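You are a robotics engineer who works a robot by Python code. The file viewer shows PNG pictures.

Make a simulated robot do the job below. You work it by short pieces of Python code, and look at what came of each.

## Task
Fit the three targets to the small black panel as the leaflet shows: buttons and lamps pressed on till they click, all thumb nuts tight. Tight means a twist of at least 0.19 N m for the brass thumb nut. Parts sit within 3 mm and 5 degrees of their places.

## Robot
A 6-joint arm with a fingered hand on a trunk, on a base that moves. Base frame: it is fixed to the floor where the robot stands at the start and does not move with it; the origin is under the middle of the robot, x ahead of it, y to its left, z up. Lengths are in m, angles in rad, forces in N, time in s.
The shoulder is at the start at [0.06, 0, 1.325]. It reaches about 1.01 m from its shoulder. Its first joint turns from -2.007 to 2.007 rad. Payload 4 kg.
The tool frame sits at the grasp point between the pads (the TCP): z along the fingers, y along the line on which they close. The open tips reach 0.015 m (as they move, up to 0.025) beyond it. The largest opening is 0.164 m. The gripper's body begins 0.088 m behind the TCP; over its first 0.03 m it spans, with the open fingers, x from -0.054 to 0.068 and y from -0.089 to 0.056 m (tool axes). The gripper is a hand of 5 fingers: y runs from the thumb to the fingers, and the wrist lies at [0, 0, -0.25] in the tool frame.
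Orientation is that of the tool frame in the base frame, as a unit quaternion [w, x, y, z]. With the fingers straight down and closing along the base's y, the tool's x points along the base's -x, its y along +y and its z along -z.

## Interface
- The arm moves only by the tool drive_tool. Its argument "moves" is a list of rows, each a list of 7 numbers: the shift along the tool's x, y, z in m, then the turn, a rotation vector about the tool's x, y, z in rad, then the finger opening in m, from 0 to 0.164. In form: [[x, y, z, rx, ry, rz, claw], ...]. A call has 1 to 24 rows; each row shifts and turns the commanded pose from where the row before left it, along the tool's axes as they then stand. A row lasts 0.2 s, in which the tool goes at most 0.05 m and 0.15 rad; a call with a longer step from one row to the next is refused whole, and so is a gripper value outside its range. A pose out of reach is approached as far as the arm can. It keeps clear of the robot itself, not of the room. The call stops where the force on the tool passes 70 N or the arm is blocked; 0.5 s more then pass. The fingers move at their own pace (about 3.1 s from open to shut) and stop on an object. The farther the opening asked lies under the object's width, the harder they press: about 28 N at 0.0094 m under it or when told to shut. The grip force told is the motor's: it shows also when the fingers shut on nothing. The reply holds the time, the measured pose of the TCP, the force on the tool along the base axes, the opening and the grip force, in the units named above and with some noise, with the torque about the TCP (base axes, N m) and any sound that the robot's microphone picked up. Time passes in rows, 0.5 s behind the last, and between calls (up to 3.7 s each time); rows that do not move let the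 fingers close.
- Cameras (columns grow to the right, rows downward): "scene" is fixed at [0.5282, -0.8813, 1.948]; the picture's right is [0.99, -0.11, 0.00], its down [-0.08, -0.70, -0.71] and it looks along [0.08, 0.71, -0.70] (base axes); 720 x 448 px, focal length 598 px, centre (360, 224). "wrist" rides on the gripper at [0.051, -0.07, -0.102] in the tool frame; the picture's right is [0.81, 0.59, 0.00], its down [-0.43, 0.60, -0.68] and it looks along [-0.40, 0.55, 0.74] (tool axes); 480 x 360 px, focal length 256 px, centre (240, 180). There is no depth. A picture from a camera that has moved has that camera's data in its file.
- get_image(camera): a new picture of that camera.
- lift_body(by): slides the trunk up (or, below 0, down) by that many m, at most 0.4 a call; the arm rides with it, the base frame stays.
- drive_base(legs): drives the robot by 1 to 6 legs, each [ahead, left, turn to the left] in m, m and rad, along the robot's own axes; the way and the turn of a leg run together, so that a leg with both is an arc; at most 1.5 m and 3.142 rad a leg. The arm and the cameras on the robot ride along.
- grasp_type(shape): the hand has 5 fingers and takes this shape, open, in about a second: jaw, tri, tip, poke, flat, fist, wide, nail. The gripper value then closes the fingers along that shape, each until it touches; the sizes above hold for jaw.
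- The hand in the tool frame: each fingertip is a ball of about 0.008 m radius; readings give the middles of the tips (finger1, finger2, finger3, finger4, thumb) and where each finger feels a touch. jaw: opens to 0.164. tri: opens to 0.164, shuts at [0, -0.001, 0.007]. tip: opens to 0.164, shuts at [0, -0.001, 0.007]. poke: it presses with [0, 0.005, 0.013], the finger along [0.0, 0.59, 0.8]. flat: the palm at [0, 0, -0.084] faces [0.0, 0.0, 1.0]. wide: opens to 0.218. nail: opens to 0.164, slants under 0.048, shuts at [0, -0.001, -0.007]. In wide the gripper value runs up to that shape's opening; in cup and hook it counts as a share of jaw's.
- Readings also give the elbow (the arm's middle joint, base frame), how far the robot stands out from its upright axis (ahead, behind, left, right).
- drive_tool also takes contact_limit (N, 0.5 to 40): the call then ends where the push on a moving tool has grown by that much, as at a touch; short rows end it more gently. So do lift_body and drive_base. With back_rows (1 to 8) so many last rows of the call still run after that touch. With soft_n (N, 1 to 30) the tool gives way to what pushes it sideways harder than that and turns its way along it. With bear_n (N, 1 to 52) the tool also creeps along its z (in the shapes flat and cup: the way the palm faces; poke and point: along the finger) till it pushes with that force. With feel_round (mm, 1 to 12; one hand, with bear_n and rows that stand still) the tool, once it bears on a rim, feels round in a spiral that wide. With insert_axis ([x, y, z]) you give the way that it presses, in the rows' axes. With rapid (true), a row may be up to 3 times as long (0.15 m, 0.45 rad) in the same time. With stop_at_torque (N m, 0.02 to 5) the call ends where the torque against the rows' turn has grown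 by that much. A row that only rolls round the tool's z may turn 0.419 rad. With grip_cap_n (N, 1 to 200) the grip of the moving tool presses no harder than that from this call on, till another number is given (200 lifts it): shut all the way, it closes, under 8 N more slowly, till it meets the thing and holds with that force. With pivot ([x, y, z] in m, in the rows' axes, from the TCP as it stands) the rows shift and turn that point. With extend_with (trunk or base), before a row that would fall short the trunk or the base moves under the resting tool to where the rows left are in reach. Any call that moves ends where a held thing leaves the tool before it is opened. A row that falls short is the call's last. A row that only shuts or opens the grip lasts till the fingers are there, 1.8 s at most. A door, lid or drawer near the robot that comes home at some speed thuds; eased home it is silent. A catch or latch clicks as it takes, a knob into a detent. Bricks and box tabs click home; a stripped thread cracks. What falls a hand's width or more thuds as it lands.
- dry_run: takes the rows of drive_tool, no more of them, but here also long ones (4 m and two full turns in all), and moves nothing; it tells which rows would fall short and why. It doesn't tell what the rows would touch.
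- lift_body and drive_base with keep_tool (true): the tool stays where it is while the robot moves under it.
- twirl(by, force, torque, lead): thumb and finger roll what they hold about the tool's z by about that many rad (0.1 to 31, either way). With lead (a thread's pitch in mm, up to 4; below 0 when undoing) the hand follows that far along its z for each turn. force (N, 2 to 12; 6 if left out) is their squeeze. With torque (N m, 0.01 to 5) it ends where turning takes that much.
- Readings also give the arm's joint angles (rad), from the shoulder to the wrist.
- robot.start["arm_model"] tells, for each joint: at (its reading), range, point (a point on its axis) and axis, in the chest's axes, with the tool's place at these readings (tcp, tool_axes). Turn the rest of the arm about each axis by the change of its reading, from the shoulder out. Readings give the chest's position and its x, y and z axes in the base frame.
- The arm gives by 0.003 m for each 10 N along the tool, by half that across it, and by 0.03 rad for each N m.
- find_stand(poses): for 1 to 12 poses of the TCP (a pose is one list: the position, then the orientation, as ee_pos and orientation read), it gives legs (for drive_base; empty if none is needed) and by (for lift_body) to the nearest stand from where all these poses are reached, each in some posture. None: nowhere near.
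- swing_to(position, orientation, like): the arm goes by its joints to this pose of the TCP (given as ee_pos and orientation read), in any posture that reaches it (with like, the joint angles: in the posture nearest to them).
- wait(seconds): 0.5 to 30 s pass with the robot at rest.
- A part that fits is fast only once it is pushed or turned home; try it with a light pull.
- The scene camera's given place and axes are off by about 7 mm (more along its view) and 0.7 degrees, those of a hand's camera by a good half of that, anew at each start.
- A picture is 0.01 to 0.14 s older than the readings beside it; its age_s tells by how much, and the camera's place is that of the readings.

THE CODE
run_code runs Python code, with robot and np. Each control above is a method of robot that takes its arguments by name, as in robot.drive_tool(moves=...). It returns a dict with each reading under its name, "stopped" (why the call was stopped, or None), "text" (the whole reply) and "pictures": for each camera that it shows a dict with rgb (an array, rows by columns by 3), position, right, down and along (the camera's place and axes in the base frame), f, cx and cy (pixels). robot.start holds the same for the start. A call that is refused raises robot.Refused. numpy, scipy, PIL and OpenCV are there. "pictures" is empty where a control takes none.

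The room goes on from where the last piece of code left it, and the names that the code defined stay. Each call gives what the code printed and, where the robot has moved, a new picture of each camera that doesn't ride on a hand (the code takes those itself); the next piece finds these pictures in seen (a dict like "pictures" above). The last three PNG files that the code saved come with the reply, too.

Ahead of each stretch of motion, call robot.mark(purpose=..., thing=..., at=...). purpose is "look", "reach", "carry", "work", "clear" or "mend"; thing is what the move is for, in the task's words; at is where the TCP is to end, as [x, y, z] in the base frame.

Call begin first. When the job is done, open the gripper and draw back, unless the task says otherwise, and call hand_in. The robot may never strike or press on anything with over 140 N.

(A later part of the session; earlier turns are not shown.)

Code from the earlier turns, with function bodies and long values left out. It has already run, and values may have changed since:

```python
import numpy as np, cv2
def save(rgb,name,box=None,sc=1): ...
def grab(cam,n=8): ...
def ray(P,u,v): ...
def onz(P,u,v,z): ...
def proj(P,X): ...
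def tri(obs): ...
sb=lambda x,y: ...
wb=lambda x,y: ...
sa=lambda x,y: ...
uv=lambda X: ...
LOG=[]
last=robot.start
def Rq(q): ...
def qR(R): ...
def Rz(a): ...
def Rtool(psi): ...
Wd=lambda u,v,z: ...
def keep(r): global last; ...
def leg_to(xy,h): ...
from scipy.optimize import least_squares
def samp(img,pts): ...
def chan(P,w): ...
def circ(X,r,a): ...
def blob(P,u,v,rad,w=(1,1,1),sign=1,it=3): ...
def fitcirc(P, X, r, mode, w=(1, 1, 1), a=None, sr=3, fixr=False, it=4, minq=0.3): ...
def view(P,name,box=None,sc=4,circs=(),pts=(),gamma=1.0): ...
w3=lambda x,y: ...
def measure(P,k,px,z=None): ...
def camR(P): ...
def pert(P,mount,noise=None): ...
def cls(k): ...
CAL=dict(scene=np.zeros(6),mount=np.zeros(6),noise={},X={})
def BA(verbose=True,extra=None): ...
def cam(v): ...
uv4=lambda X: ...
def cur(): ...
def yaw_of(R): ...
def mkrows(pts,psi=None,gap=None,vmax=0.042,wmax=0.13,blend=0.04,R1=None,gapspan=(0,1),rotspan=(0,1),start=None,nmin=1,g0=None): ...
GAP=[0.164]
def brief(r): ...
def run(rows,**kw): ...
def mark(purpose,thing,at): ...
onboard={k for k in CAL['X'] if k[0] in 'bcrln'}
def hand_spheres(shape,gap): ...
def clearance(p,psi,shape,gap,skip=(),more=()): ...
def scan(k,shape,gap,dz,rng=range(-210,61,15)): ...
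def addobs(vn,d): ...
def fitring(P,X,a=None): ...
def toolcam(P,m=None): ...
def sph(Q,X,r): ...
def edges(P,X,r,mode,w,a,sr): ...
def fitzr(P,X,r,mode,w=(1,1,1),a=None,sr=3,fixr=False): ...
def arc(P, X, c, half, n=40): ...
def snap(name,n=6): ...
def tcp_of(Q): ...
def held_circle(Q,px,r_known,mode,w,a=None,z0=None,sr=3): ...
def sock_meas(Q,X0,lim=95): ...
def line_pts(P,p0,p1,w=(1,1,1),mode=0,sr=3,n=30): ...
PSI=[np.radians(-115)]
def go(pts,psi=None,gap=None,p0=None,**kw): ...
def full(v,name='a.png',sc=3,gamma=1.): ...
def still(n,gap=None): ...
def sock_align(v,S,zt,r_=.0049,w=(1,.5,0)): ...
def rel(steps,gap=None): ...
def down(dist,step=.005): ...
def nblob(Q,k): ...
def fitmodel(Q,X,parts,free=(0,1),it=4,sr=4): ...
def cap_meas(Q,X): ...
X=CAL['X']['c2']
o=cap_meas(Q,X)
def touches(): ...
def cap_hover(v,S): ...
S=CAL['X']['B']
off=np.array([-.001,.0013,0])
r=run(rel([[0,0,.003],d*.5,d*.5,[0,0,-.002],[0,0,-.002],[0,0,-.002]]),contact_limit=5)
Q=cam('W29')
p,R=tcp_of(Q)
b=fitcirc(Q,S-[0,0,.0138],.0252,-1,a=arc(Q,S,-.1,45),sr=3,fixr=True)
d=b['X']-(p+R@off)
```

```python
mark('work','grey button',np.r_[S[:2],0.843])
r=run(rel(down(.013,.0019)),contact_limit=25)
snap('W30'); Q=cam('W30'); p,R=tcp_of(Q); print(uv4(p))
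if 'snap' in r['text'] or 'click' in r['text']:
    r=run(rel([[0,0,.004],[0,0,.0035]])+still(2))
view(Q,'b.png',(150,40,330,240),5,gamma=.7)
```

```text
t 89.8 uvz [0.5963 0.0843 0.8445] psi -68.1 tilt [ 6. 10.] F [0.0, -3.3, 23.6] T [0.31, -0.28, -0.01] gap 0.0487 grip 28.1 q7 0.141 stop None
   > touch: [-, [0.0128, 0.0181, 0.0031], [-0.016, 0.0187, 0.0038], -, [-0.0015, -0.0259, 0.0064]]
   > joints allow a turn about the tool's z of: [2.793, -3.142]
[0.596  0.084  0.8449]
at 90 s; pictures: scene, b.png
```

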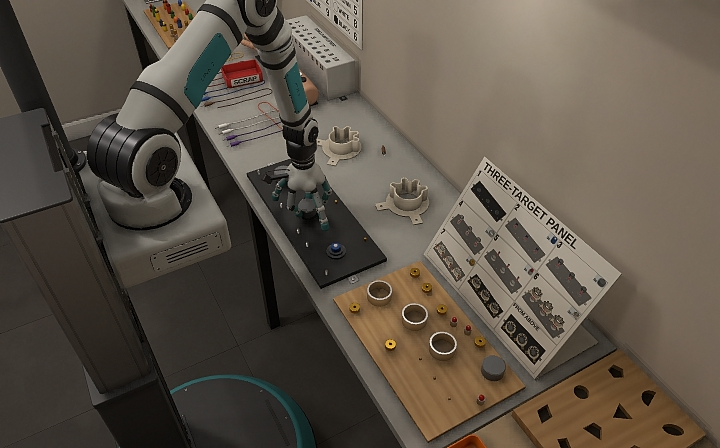

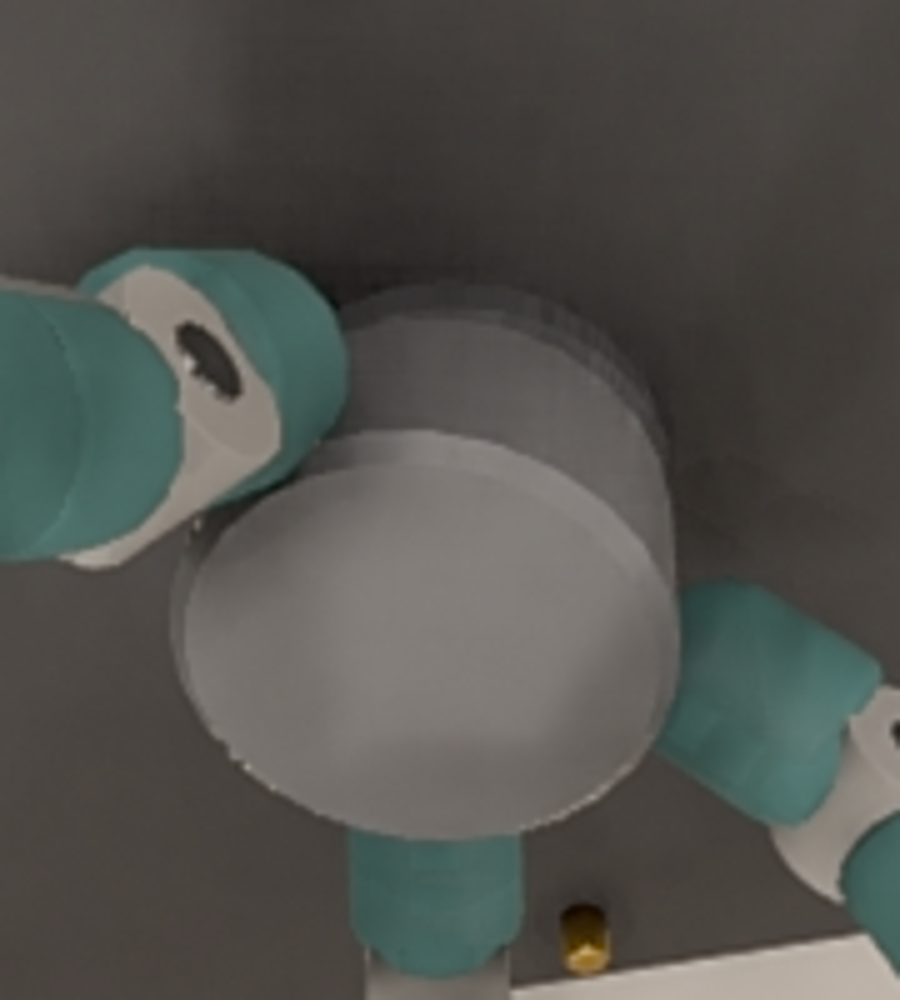

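```python
mark('mend','grey button',np.r_[S[:2],0.849])
dirw=np.array([.012,.016,0])/.02
r=run(rel([[0,0,.006],[0,0,.0045]+dirw*.0006,dirw*.0006])+still(2))
snap('W31'); Q=cam('W31'); p,R=tcp_of(Q); print(uv4(p))
view(Q,'b.png',(150,40,330,240),5,gamma=.7)
Q2=cam('W22'); view(Q2,'a.png',(150,40,330,240),5,gamma=.7)
```

```text
t 90.9 uvz [0.5955 0.0833 0.8467] psi -68.0 tilt [-1.  3.] F [1.8, 1.0, 4.2] T [0.09, -0.09, -0.04] gap 0.0471 grip 28.1 q7 0.138 stop None
   > mean force: [1.98, 0.09, 4.09]
   > touch: [-, [0.0143, 0.0188, 0.0051], [-0.0143, 0.0195, 0.0049], -, [-0.0005, -0.0253, 0.0058]]
   > joints allow a turn about the tool's z of: [2.793, -3.142]
[0.5952 0.0836 0.8473]
at 91 s; pictures: scene, b.png, a.png
```

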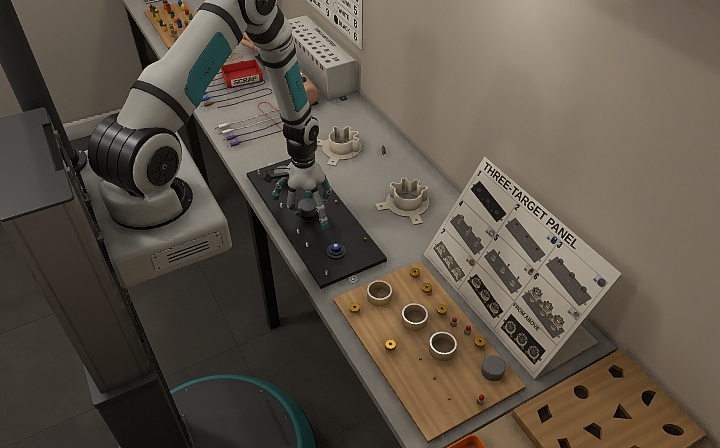

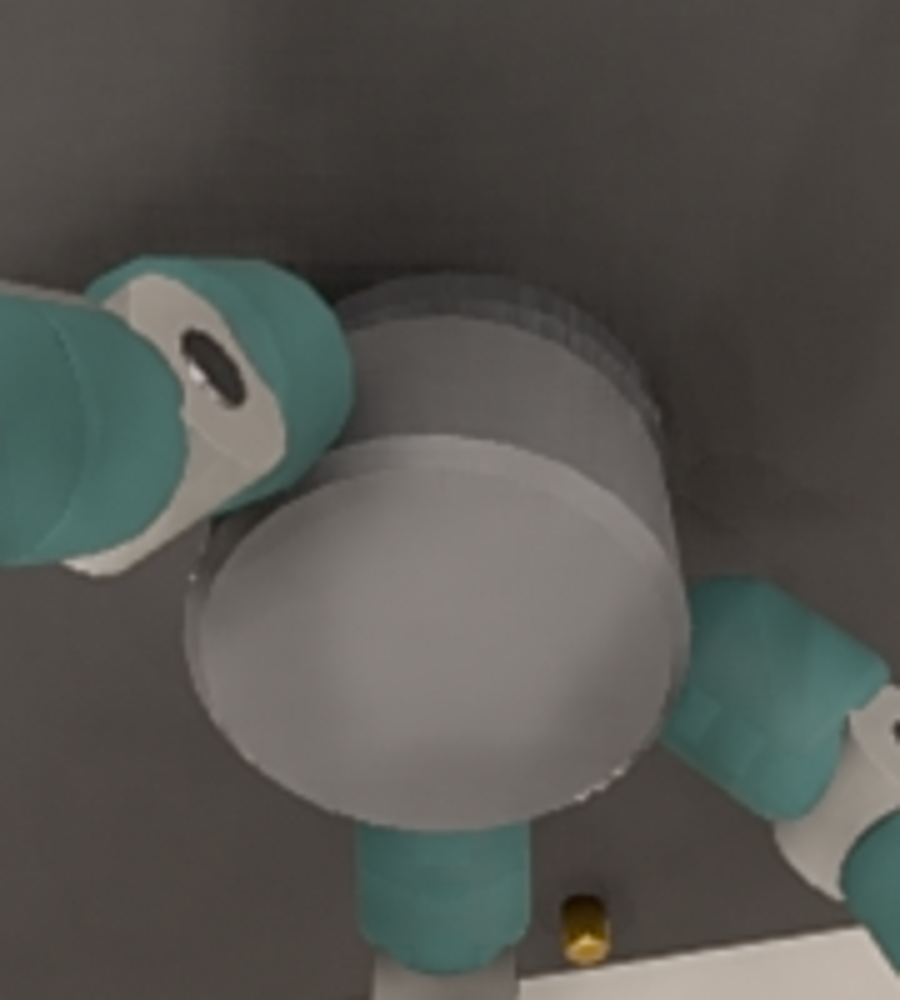

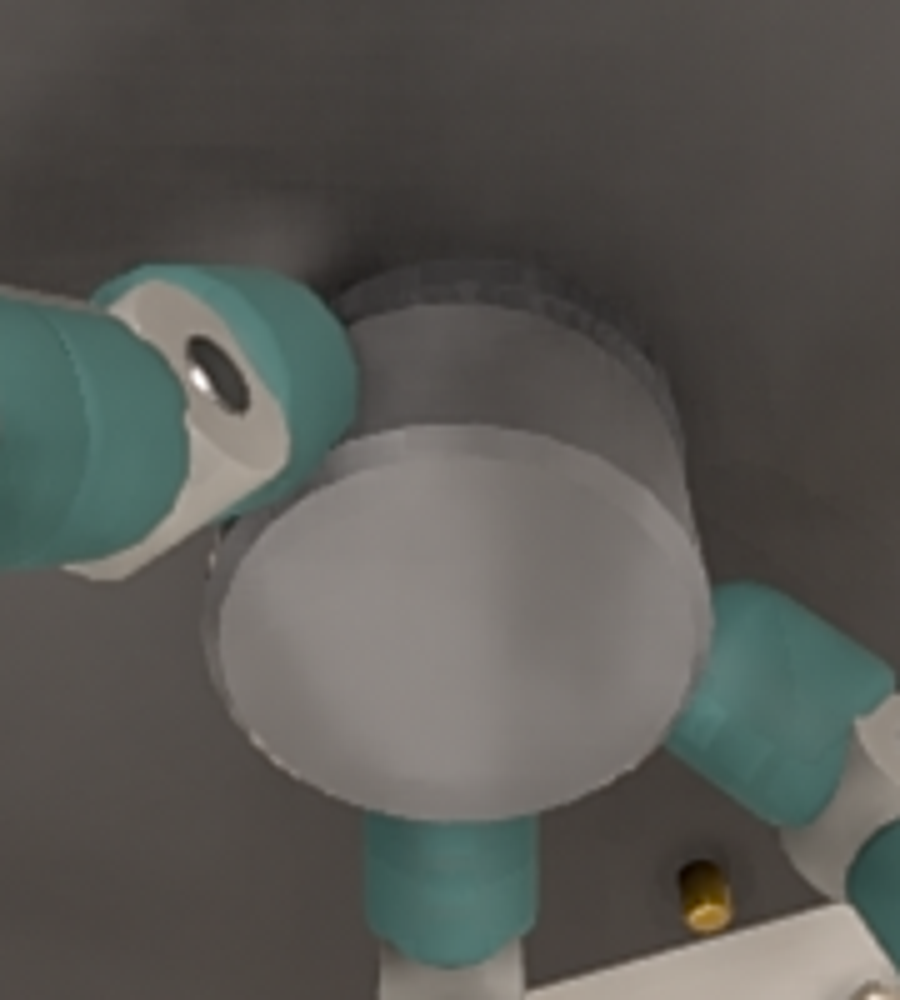

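```python
Rt=Rtool(PSI[0]); sh=Rt@np.array([.0005,.0012,0])
r=run(rel([[0,0,.004],sh,[0,0,-.002]]))
snap('W32'); Q=cam('W32'); p,R=tcp_of(Q); print(uv4(p))
view(Q,'b.png',(150,40,330,240),5,gamma=.7)
```

```text
t 91.8 uvz [0.5972 0.0852 0.8484] psi -68.0 tilt [-3. -1.] F [0.7, -0.3, 0.1] T [-0.03, 0.01, 0.0] gap 0.0472 grip 27.9 q7 0.136 stop None
   > touch: [-, [0.0143, 0.0188, 0.0043], [-0.0148, 0.0196, 0.0052], -, [-0.0007, -0.0259, 0.0061]]
   > joints allow a turn about the tool's z of: [2.793, -3.142]
[0.5967 0.0847 0.8492]
at 92 s; pictures: scene, b.png
```

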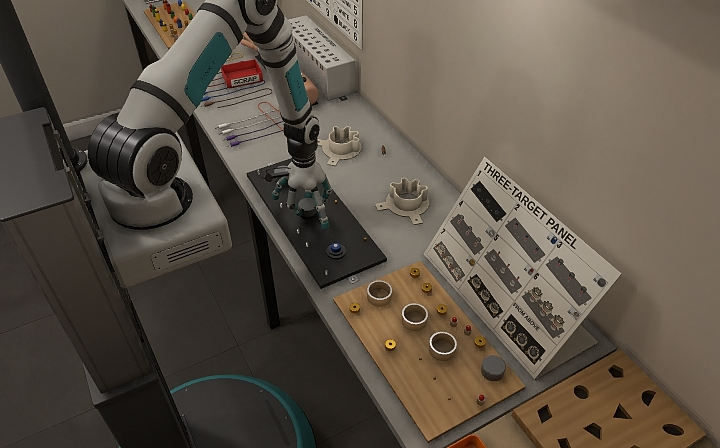

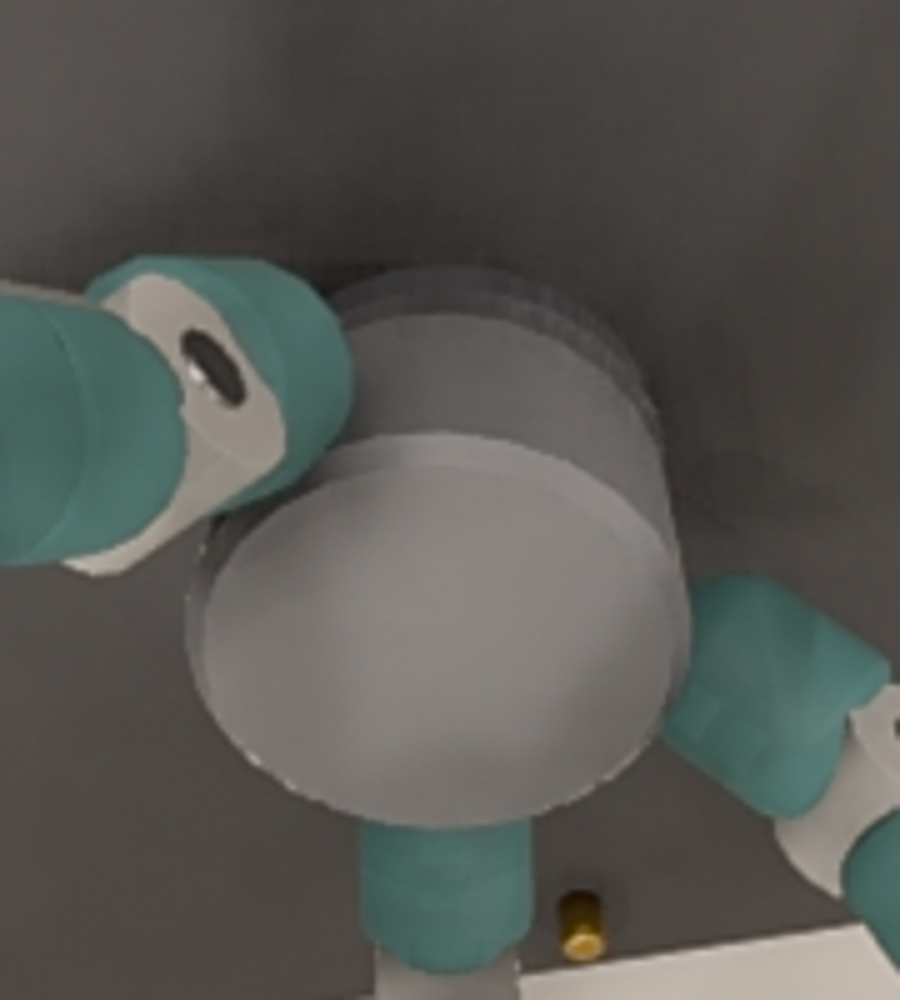

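```python
mark('work','grey button',np.r_[S[:2],0.843])
r=run(still(6),bear_n=22,feel_round=3)
snap('W33'); Q=cam('W33'); p,R=tcp_of(Q); print(uv4(p))
view(Q,'b.png',(150,40,330,240),5,gamma=.7)
```

```text
t 108.8 uvz [0.5974 0.0865 0.8431] psi -68.1 tilt [-6. -4.] F [-0.1, -0.9, 6.6] T [-0.13, 0.07, 0.02] gap 0.0469 grip 28.6 q7 0.138 stop None
   > mean force: [0.0, 0.52, 5.18]
   > touch: [-, [0.0143, 0.0173, 0.0045], [-0.0144, 0.0187, 0.0043], -, [-0.0012, -0.0283, 0.0069]]
   > joints allow a turn about the tool's z of: [2.793, -3.142]
   > the tool went since the first touch: [0.0011, 0.0013, -0.0006]
[0.5974 0.0865 0.8428]
at 109 s; pictures: scene, b.png
```

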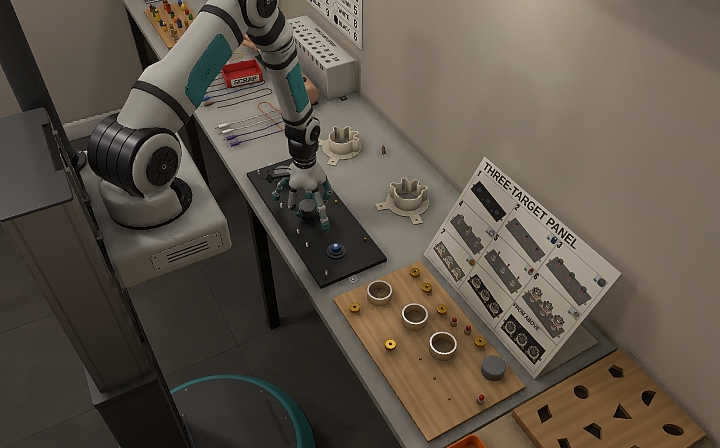

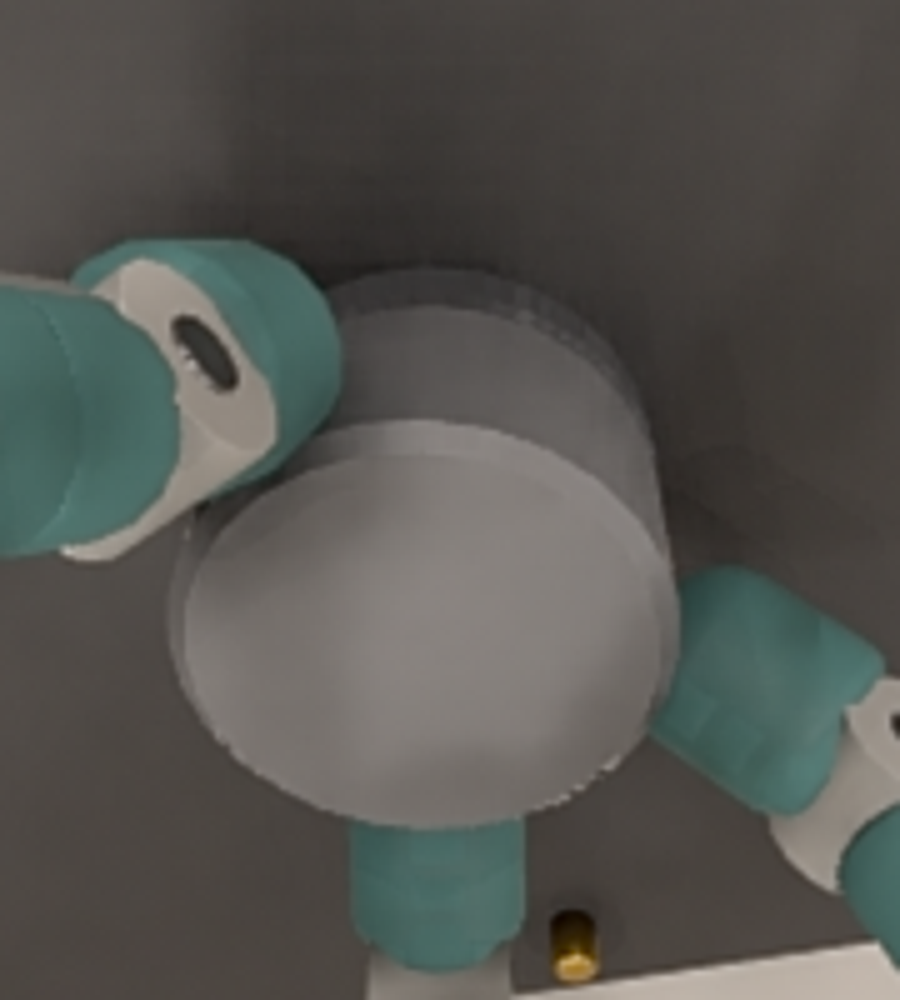

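```python
sh=Rt@np.array([0,-.0004,0])
r=run(rel([np.array(s)+sh for s in down(.006,.0015)]),contact_limit=18)
snap('W34'); Q=cam('W34'); p,R=tcp_of(Q); print(uv4(p))
view(Q,'b.png',(150,40,330,240),5,gamma=.7)
```

```text
t 110.1 uvz [0.5966 0.0862 0.8408] psi -68.1 tilt [-8. -8.] F [-4.1, 1.7, 19.6] T [-0.19, 0.18, -0.03] gap 0.048 grip 28.3 q7 0.134 stop None
   > touch: [-, [0.0147, 0.0173, 0.0041], [-0.0146, 0.0188, 0.0034], -, [-0.0011, -0.0261, 0.0057]]
   > joints allow a turn about the tool's z of: [2.793, -3.142]
   > heard: snap
[0.5962 0.0859 0.8415]
at 110 s; pictures: scene, b.png
```

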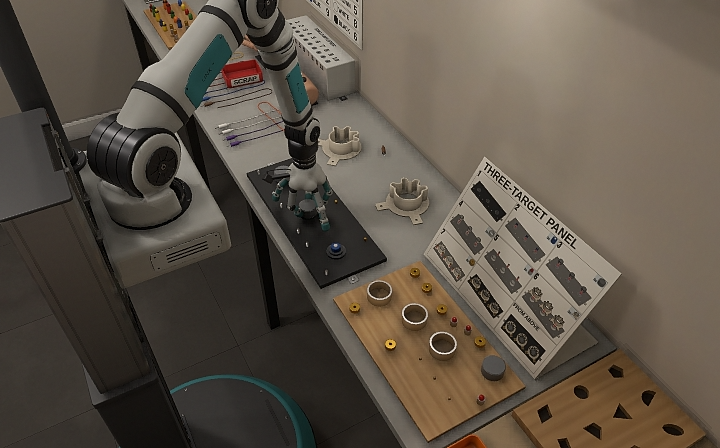

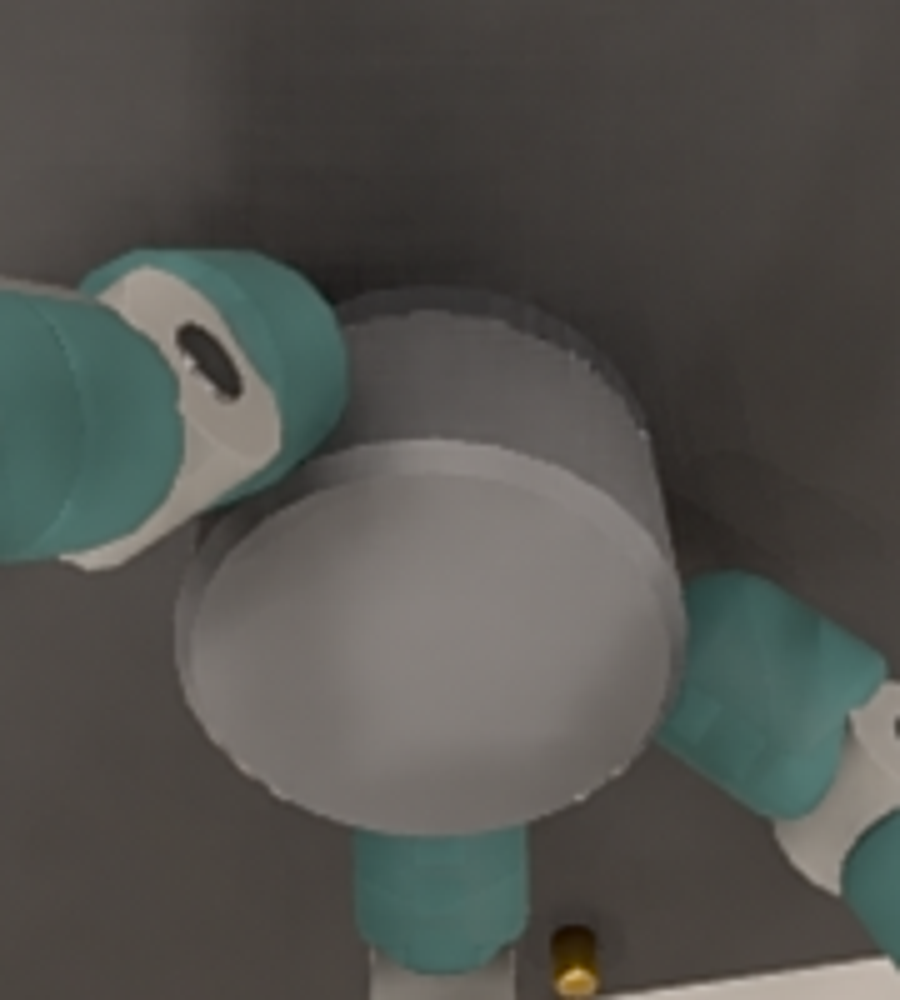

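```python
r=run(rel([[0,0,.005],[0,0,.0045]])+still(2))
assert r['force'][2]<-2
p=cur()[0]; X=CAL['X']['c3']
scan('c3','tri',.064,-0.003,range(-145,-120,5))
mark('clear','grey button',p+[0,0,.02]); run(still(1,.064))
mark('reach','grey button',X)
go([p+[0,0,.065],X+[0,0,.07]+Wd(-.01,0,0),X+[0,0,.05]],psi=-133,p0=p,blend=.035,tail=[[0,0,.006,0,0,0,.064],[0,0,.005,0,0,0,.064]])
snap('W35'); Q=cam('W35'); p,R=tcp_of(Q)
o=cap_meas(Q,X); print('c3',uv4(o['X']),o['r'],o['rms'],uv4(X),uv4(p))
view(Q,'a.png',None,3,circs=[(o['X'],o['r'])])
```

```text
t 111.0 uvz [0.5964 0.0849 0.8423] psi -68.2 tilt [-4.  2.] F [-4.6, 1.9, 1.7] T [0.04, -0.03, -0.07] gap 0.0473 grip 28.5 q7 0.136 stop None
   > mean force: [-4.82, 2.08, 0.43]
   > touch: [-, [0.0153, 0.0192, 0.004], [-0.0151, 0.0217, 0.005], -, [-0.0007, -0.0249, 0.0052]]
   > joints allow a turn about the tool's z of: [2.793, -3.142]
Traceback (most recent call last):
  File "code46", line 3, in <module>
    assert r['force'][2]<-2
           ^^^^^^^^^^^^^^^^
AssertionError
at 111 s; pictures: scene
```

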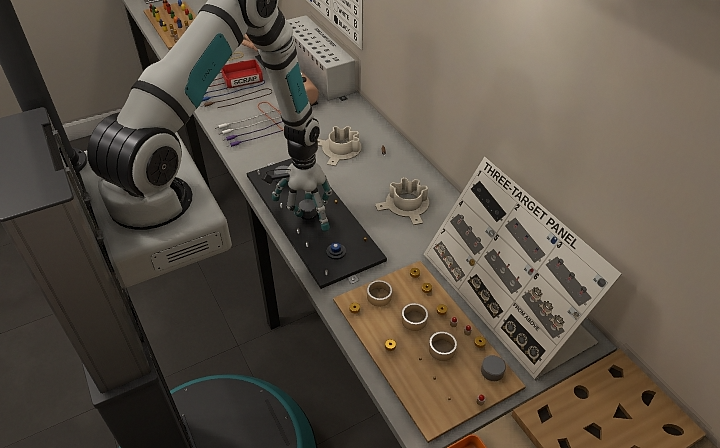

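```python
r=run(rel([[0,0,.0025]])+still(2))
assert r['mean force'][2]<-1.5
p=cur()[0]; X=CAL['X']['c3']
scan('c3','tri',.064,-0.003,range(-145,-120,5))
mark('clear','grey button',p+[0,0,.02]); run(still(1,.064)); p=cur()[0]
mark('reach','grey button',X)
go([p+[0,0,.065],X+[0,0,.07]+Wd(-.01,0,0),X+[0,0,.05]],psi=-133,p0=p,blend=.035,tail=[[0,0,.006,0,0,0,.064],[0,0,.005,0,0,0,.064]])
snap('W35'); Q=cam('W35'); p,R=tcp_of(Q)
o=cap_meas(Q,X); print('c3',uv4(o['X']),o['r'],o['rms'],uv4(X),uv4(p))
view(Q,'a.png',None,3,circs=[(o['X'],o['r'])])
```

```text
t 111.7 uvz [0.5963 0.0849 0.8428] psi -68.2 tilt [-3. -1.] F [-1.4, 1.2, -6.6] T [0.03, -0.01, -0.06] gap 0.0472 grip 27.4 q7 0.138 stop None
   > mean force: [-1.9, 1.48, -5.02]
   > touch: [-, [0.0156, 0.019, 0.0049], [-0.0151, 0.0203, 0.0048], -, [-0.0009, -0.0244, 0.0056]]
   > joints allow a turn about the tool's z of: [2.793, -3.142]
c3 -145 [(0.0286, 'r3'), (0.0008, 'leaflet')]
c3 -140 [(0.0293, 'r3'), (0.0081, 'leaflet')]
c3 -135 [(0.0305, 'r3'), (0.0158, 'leaflet')]
c3 -130 [(0.0194, 'leaflet'), (0.0165, 'l2')]
c3 -125 [(0.0193, 'leaflet'), (0.0081, 'l2')]
t 114.2 uvz [0.5967 0.0851 0.8427] psi -68.0 tilt [-3. -1.] F [0.2, 0.4, -0.2] T [-0.02, 0.02, -0.04] gap 0.0649 grip 0.0 q7 0.138 stop None
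   > mean force: [-0.41, 0.04, -0.18]
   > joints allow a turn about the tool's z of: [2.793, -3.142]
t 119.2 uvz [ 0.7322 -0.5533  0.8779] psi -132.8 tilt [-5.  4.] F [-0.6, -0.3, 0.0] T [0.02, -0.01, 0.01] gap 0.0648 grip 0.1 q7 0.094 stop None
   > joints allow a turn about the tool's z of: [2.793, -2.967]
c3 [ 0.731  -0.5488  0.839 ] 0.024390122847233096 0.18914237477005735 [ 0.7324 -0.5521  0.8376] [ 0.732  -0.5532  0.8783]
at 119 s; pictures: scene, a.png
```

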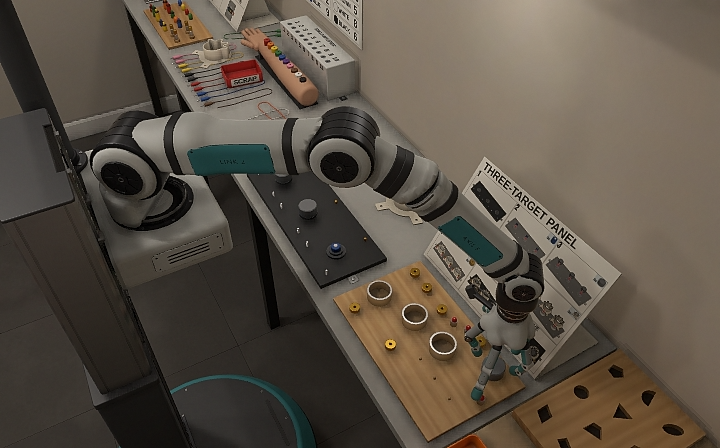

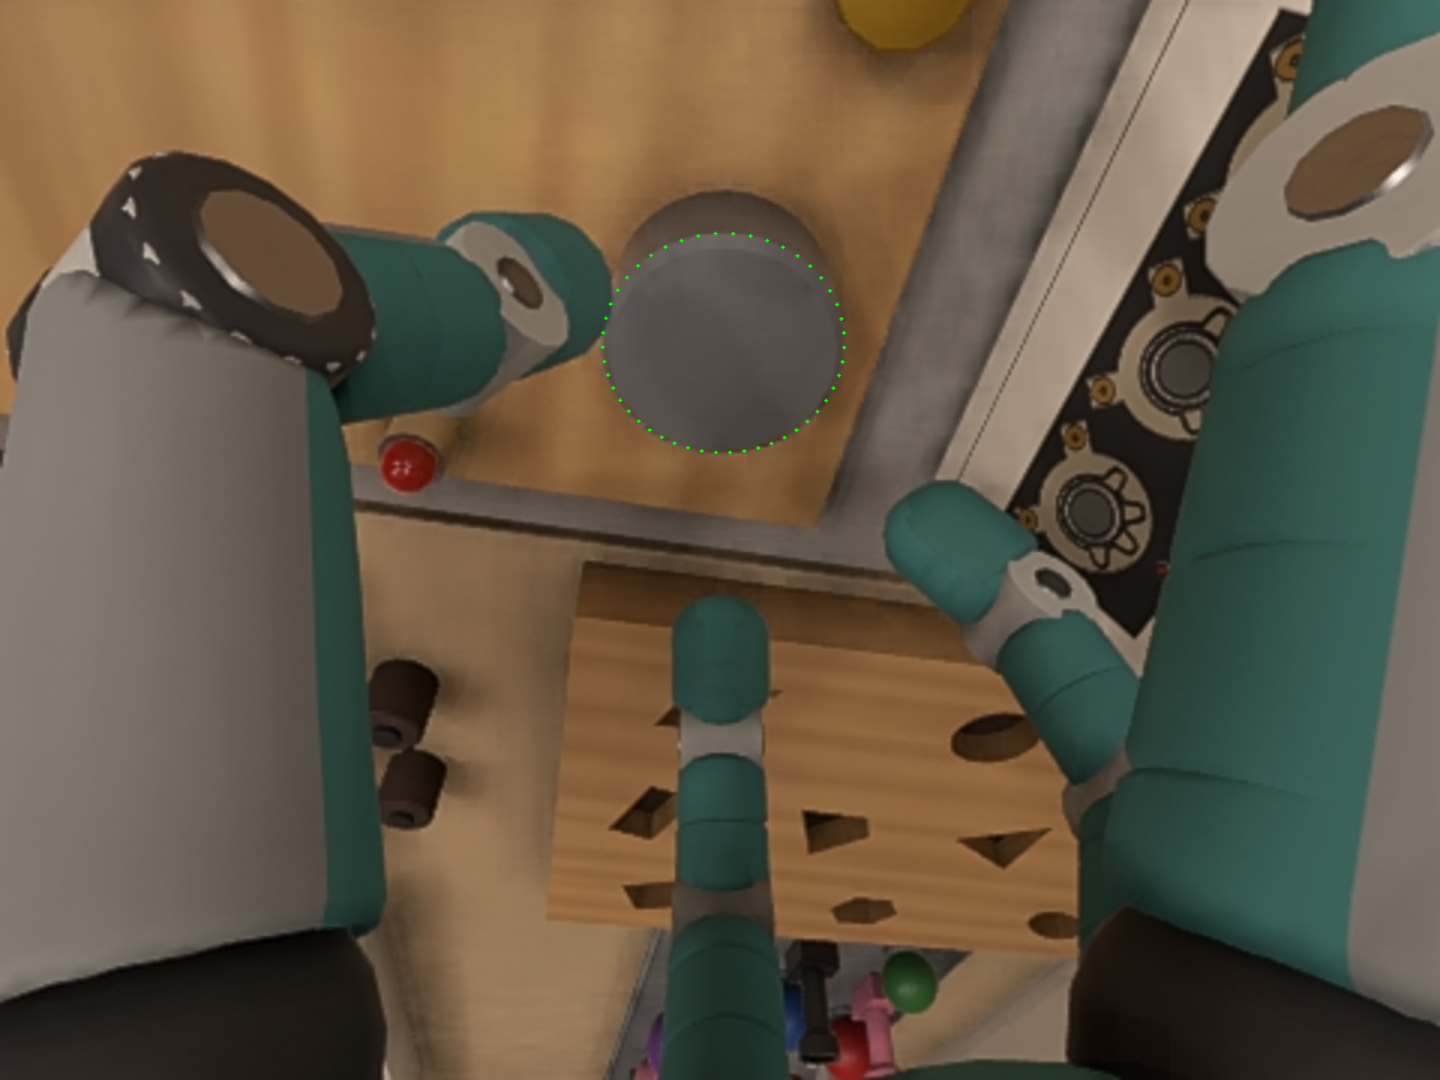

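```python
Xc=onz(Q,*o['px'],.8368); tgt=np.r_[Xc[:2],.8346]
go([tgt+[0,0,.02],tgt],p0=p,vmax=.018,tail=still(3,.03),grip_cap_n=28)
assert len(touches())==3 and last['grasp_force']>20
def circum(T):
    A=np.c_[2*T[:,:2],np.ones(len(T))]; x=np.linalg.lstsq(A,(T[:,:2]**2).sum(1),rcond=None)[0]; return x[:2]
def center_r(T,r_): return least_squares(lambda c:np.linalg.norm(T[:,:2]-c,axis=1)-r_,[0,0],x_scale=1e-3).x
oc=center_r(touches(),.0246); print(oc)
snap('W36'); p=tcp_of(cam('W36'))[0]; print(uv4(p))
onboard.discard('c3'); S=CAL['X']['A']
mark('carry','grey button',np.r_[S[:2],0.849])
T=np.r_[S[:2],0.878]-Rtool(np.radians(-100))@[oc[0],oc[1],0]
dn=lambda *zs:[[0,0,z,0,0,0,GAP[0]] for z in zs]
go([p+[0,0,.07],np.r_[T[:2],0.905],T],psi=-100,p0=p,blend=.035,rotspan=(.3,.9),tail=dn(.006,.005,.004,.003))
snap('W37'); d,p=cap_hover('W37',S); print(center_r(touches(),.0246))
```

```text
t 123.1 uvz [ 0.7305 -0.5496  0.8363] psi -132.8 tilt [-5.  4.] F [-0.2, -0.3, 0.9] T [-0.01, 0.0, -0.01] gap 0.0426 grip 27.8 q7 0.098 stop None
   > mean force: [-0.39, -0.07, 0.09]
   > touch: [-, [0.0154, 0.0194, 0.0066], [-0.0142, 0.0188, 0.0058], -, [-0.0006, -0.0244, 0.0053]]
   > joints allow a turn about the tool's z of: [2.793, -2.967]
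[ 0.00103856 -0.00023998]
[ 0.7303 -0.5491  0.8368]
t 128.2 uvz [ 0.5971 -0.082   0.8582] psi -100.1 tilt [-2.  1.] F [0.4, 0.2, -0.1] T [-0.02, 0.02, 0.0] gap 0.0426 grip 28.3 q7 0.326 stop None
   > touch: [-, [0.0149, 0.0201, 0.0064], [-0.014, 0.019, 0.0058], -, [0.0, -0.0242, 0.0065]]
   > joints allow a turn about the tool's z of: [2.618, -3.316]
socket [ 0.596  -0.0818  0.8238] 0.1 cap in tool [ 0.0001 -0.0011 -0.0035] 0.0248 tcp [ 0.5967 -0.0817  0.8589] d [-0.0004  0.0002  0.    ]
[ 1.24671047e-03 -2.98864537e-05]
at 128 s; pictures: scene, a.png
```

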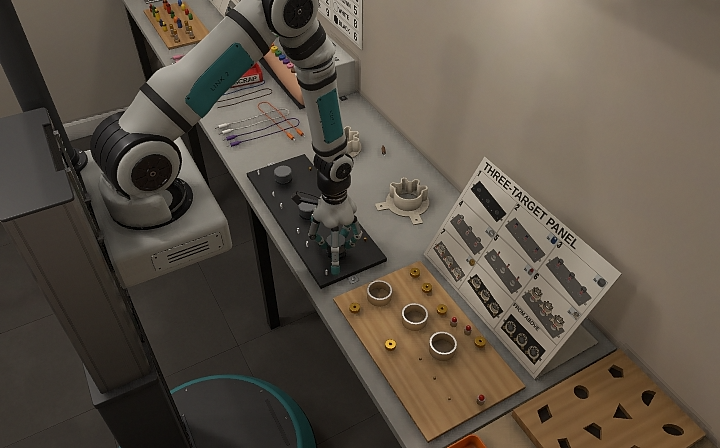

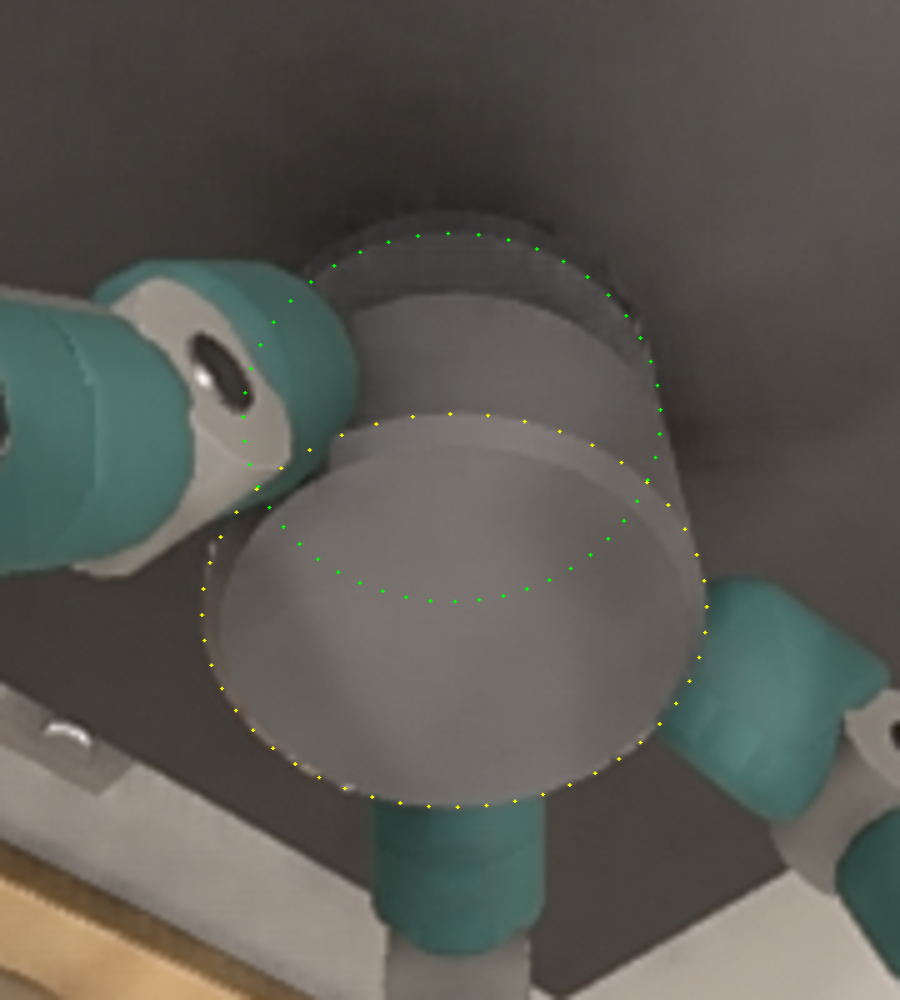

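```python
Q=cam('W37'); p,R=tcp_of(Q)
b=fitcirc(Q,S-[0,0,.0058],.0252,1,a=arc(Q,S,-.15,45),sr=3,fixr=True)
o=fitcirc(Q,p+R@[0,0,-.0022],.0252,1,a=np.r_[arc(Q,p,-.2,50),arc(Q,p,np.pi,80)],sr=4)
d=b['X']-o['X']; d[2]=0; print(uv4(d),(R.T@(o['X']-p)).round(4),o['r'])
mark('work','grey button',np.r_[S[:2],0.844])
r=run(rel([d+[0,0,-.002]]+down(.018,.003)),contact_limit=7)
snap('W38'); Q=cam('W38'); p,R=tcp_of(Q); print(uv4(p))
view(Q,'b.png',(150,40,330,240),5,gamma=.7)
```

```text
[-0.0004  0.0003  0.    ] [-0.0005 -0.0003 -0.0022] 0.025089477817070962
t 130.2 uvz [ 0.5974 -0.0802  0.845 ] psi -100.1 tilt [-2.  1.] F [-1.2, 0.6, -1.3] T [0.0, 0.02, 0.01] gap 0.0433 grip 27.6 q7 0.325 stop stopped in row 7: the force on the tool changed by as much as was asked; the commanded pose now lies on the row's line, as far along as the tool got
   > touch: [-, [0.0139, 0.0199, 0.0052], [-0.0133, 0.0187, 0.006], -, [-0.0002, -0.0253, 0.0062]]
   > joints allow a turn about the tool's z of: [2.618, -3.316]
   > heard: snap
   > stopped in row 7: the force on the tool changed by as much as was asked; the commanded pose now lies on the row's line, as far along as the tool got
[ 0.5969 -0.0806  0.8452]
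at 130 s; pictures: scene, b.png
```

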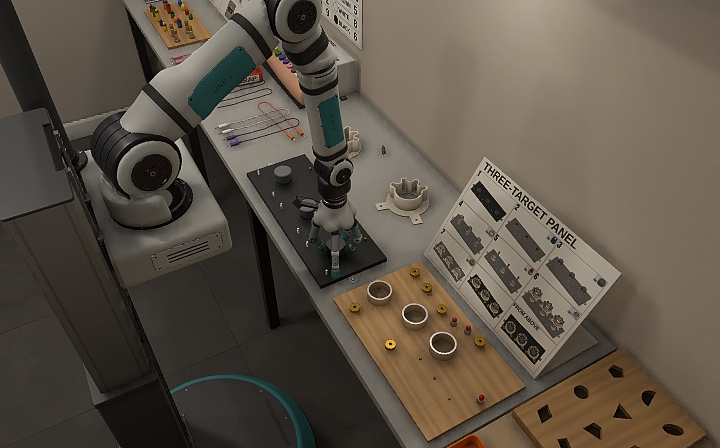

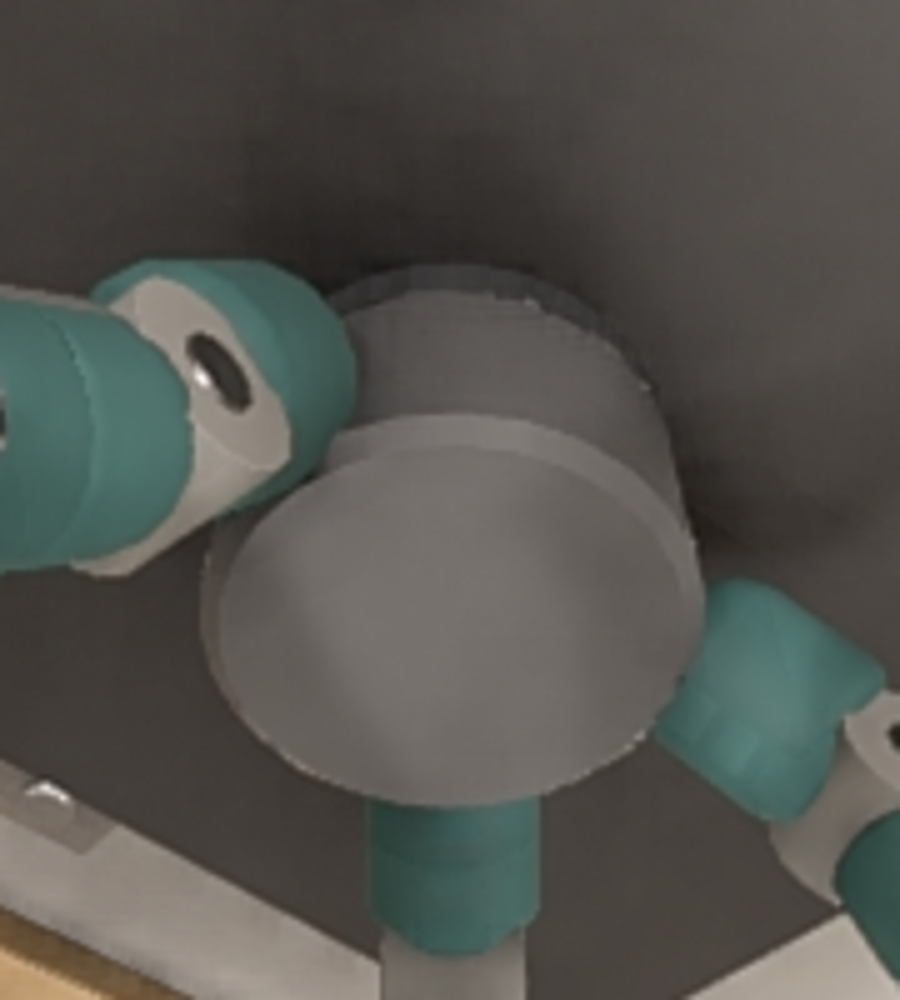

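```python
r=run(rel([[0,0,.002]])+still(2))
for k in('r1','r2','r3'):
    scan(k,'tri',.072,-0.002,range(-165,-14,15)); onboard.discard(k)
```

```text
t 130.8 uvz [ 0.5973 -0.0803  0.8453] psi -100.1 tilt [-0.  3.] F [1.7, 2.4, -5.4] T [0.02, 0.02, -0.01] gap 0.043 grip 27.3 q7 0.325 stop None
   > mean force: [1.48, 2.35, -5.59]
   > touch: [-, [0.0143, 0.0203, 0.0063], [-0.0143, 0.0192, 0.005], -, [-0.0005, -0.0235, 0.0062]]
   > joints allow a turn about the tool's z of: [2.618, -3.316]
r1 -165 [(0.0283, 'r2'), (0.0297, 'n1')]
r1 -150 [(0.0247, 'r2'), (0.0284, 'n1')]
r1 -135 [(0.0172, 'r2'), (0.0374, 'n1')]
r1 -120 [(0.0157, 'r2'), (0.0493, 'n2')]
r1 -105 [(0.0136, 'n1'), (0.0241, 'n2')]
r1 -90 [(0.0075, 'n1'), (0.0158, 'n2')]
r1 -75 [(0.0081, 'n1'), (0.0081, 'r2')]
r1 -60 [(0.0151, 'n1'), (-0.002, 'r2')]
r1 -45 [(0.0254, 'n1'), (-0.002, 'r2')]
r1 -30 [(0.0368, 'n1'), (0.0064, 'r2')]
r1 -15 [(0.0315, 'r2'), (0.0144, 'n4')]
r2 -165 [(0.0163, 'n5'), (0.0126, 'n4')]
r2 -150 [(0.0074, 'n5'), (0.0141, 'n4')]
r2 -135 [(0.0039, 'n5'), (0.0118, 'n2')]
r2 -120 [(0.0079, 'n5'), (0.0247, 'n2')]
r2 -105 [(0.0171, 'n5'), (0.0361, 'r3')]
r2 -90 [(0.0143, 'n5'), (0.0113, 'r3')]
r2 -75 [(0.0061, 'n5'), (-0.002, 'r3')]
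r2 -60 [(0.0041, 'n5'), (-0.002, 'r3')]
r2 -45 [(0.0095, 'n5'), (0.0052, 'r3')]
r2 -30 [(0.0192, 'n5'), (0.0037, 'l2')]
r2 -15 [(0.0154, 'r3'), (0.0131, 'l2')]
r3 -165 [(0.0233, 'n6'), (0.0272, 'l1')]
r3 -150 [(0.0184, 'n6'), (0.0109, 'n5')]
r3 -135 [(0.0162, 'l2'), (0.0102, 'n5')]
r3 -120 [(0.0113, 'l2'), (0.027, 'n5')]
r3 -105 [(0.014, 'l1'), (0.0517, 'n5')]
r3 -90 [(0.01, 'l1'), (0.0308, 'l3')]
r3 -75 [(0.0144, 'l1'), (0.0141, 'l3')]
r3 -60 [(0.0147, 'l2'), (0.0113, 'n2')]
r3 -45 [(0.0114, 'l2'), (0.0091, 'n2')]
r3 -30 [(0.0126, 'l1'), (0.023, 'n2')]
r3 -15 [(0.0102, 'l1'), (0.0219, 'n6')]
at 131 s; pictures: scene
```

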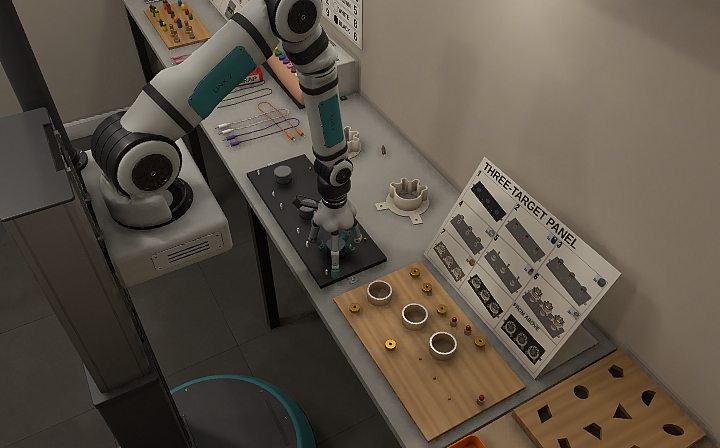

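```python
onboard|={'r1','r2','r3'}
p=cur()[0]; X=CAL['X']['r1']
mark('clear','grey button',p+[0,0,.02]); run(still(1,.064)); p=cur()[0]
mark('reach','ring',X)
go([p+[0,0,.055],X+[0,0,.06],X+[0,0,.045]],psi=-108,gap=.074,p0=p,blend=.03,gapspan=(0,.2),tail=[[0,0,.006,0,0,0,.074],[0,0,.004,0,0,0,.074]])
snap('W39'); Q=cam('W39'); p,R=tcp_of(Q)
def ring_meas(Q,X,w=(-.5,0,1)):
    a=arc(Q,X,-.7,140,80)
    o1=fitcirc(Q,X,.030,1,w=w,a=a,sr=4); o2=fitcirc(Q,X,.0256,-1,w=w,a=a,sr=4)
    print('ring',uv4(o1['X']),round(o1['r'],4),round(o1['rms'],2),uv4(o2['X']),round(o2['r'],4),round(o2['rms'],2)); return (o1['X']+o2['X'])/2,[(o1['X'],o1['r']),(o2['X'],o2['r'])]
Xr,cs=ring_meas(Q,X); print(uv4(X),uv4(p))
view(Q,'a.png',None,3,circs=cs)
```

```text
t 132.9 uvz [ 0.5976 -0.0802  0.8454] psi -100.1 tilt [-0.  3.] F [0.0, 0.2, -0.2] T [-0.03, 0.01, -0.03] gap 0.0635 grip 0.0 q7 0.326 stop None
   > mean force: [-0.08, 0.17, 0.08]
   > joints allow a turn about the tool's z of: [2.618, -3.316]
t 135.4 uvz [ 0.6193 -0.2604  0.8777] psi -108.0 tilt [-2.  4.] F [0.3, -0.6, -0.5] T [0.03, 0.0, 0.01] gap 0.0727 grip 0.1 q7 0.03 stop None
   > joints allow a turn about the tool's z of: [2.967, -2.967]
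ring [ 0.621  -0.2577  0.8398] 0.0298 0.11 [ 0.6213 -0.2576  0.8398] 0.0257 0.1
[ 0.6216 -0.2573  0.8398] [ 0.6192 -0.2604  0.8773]
at 135 s; pictures: scene, a.png
```

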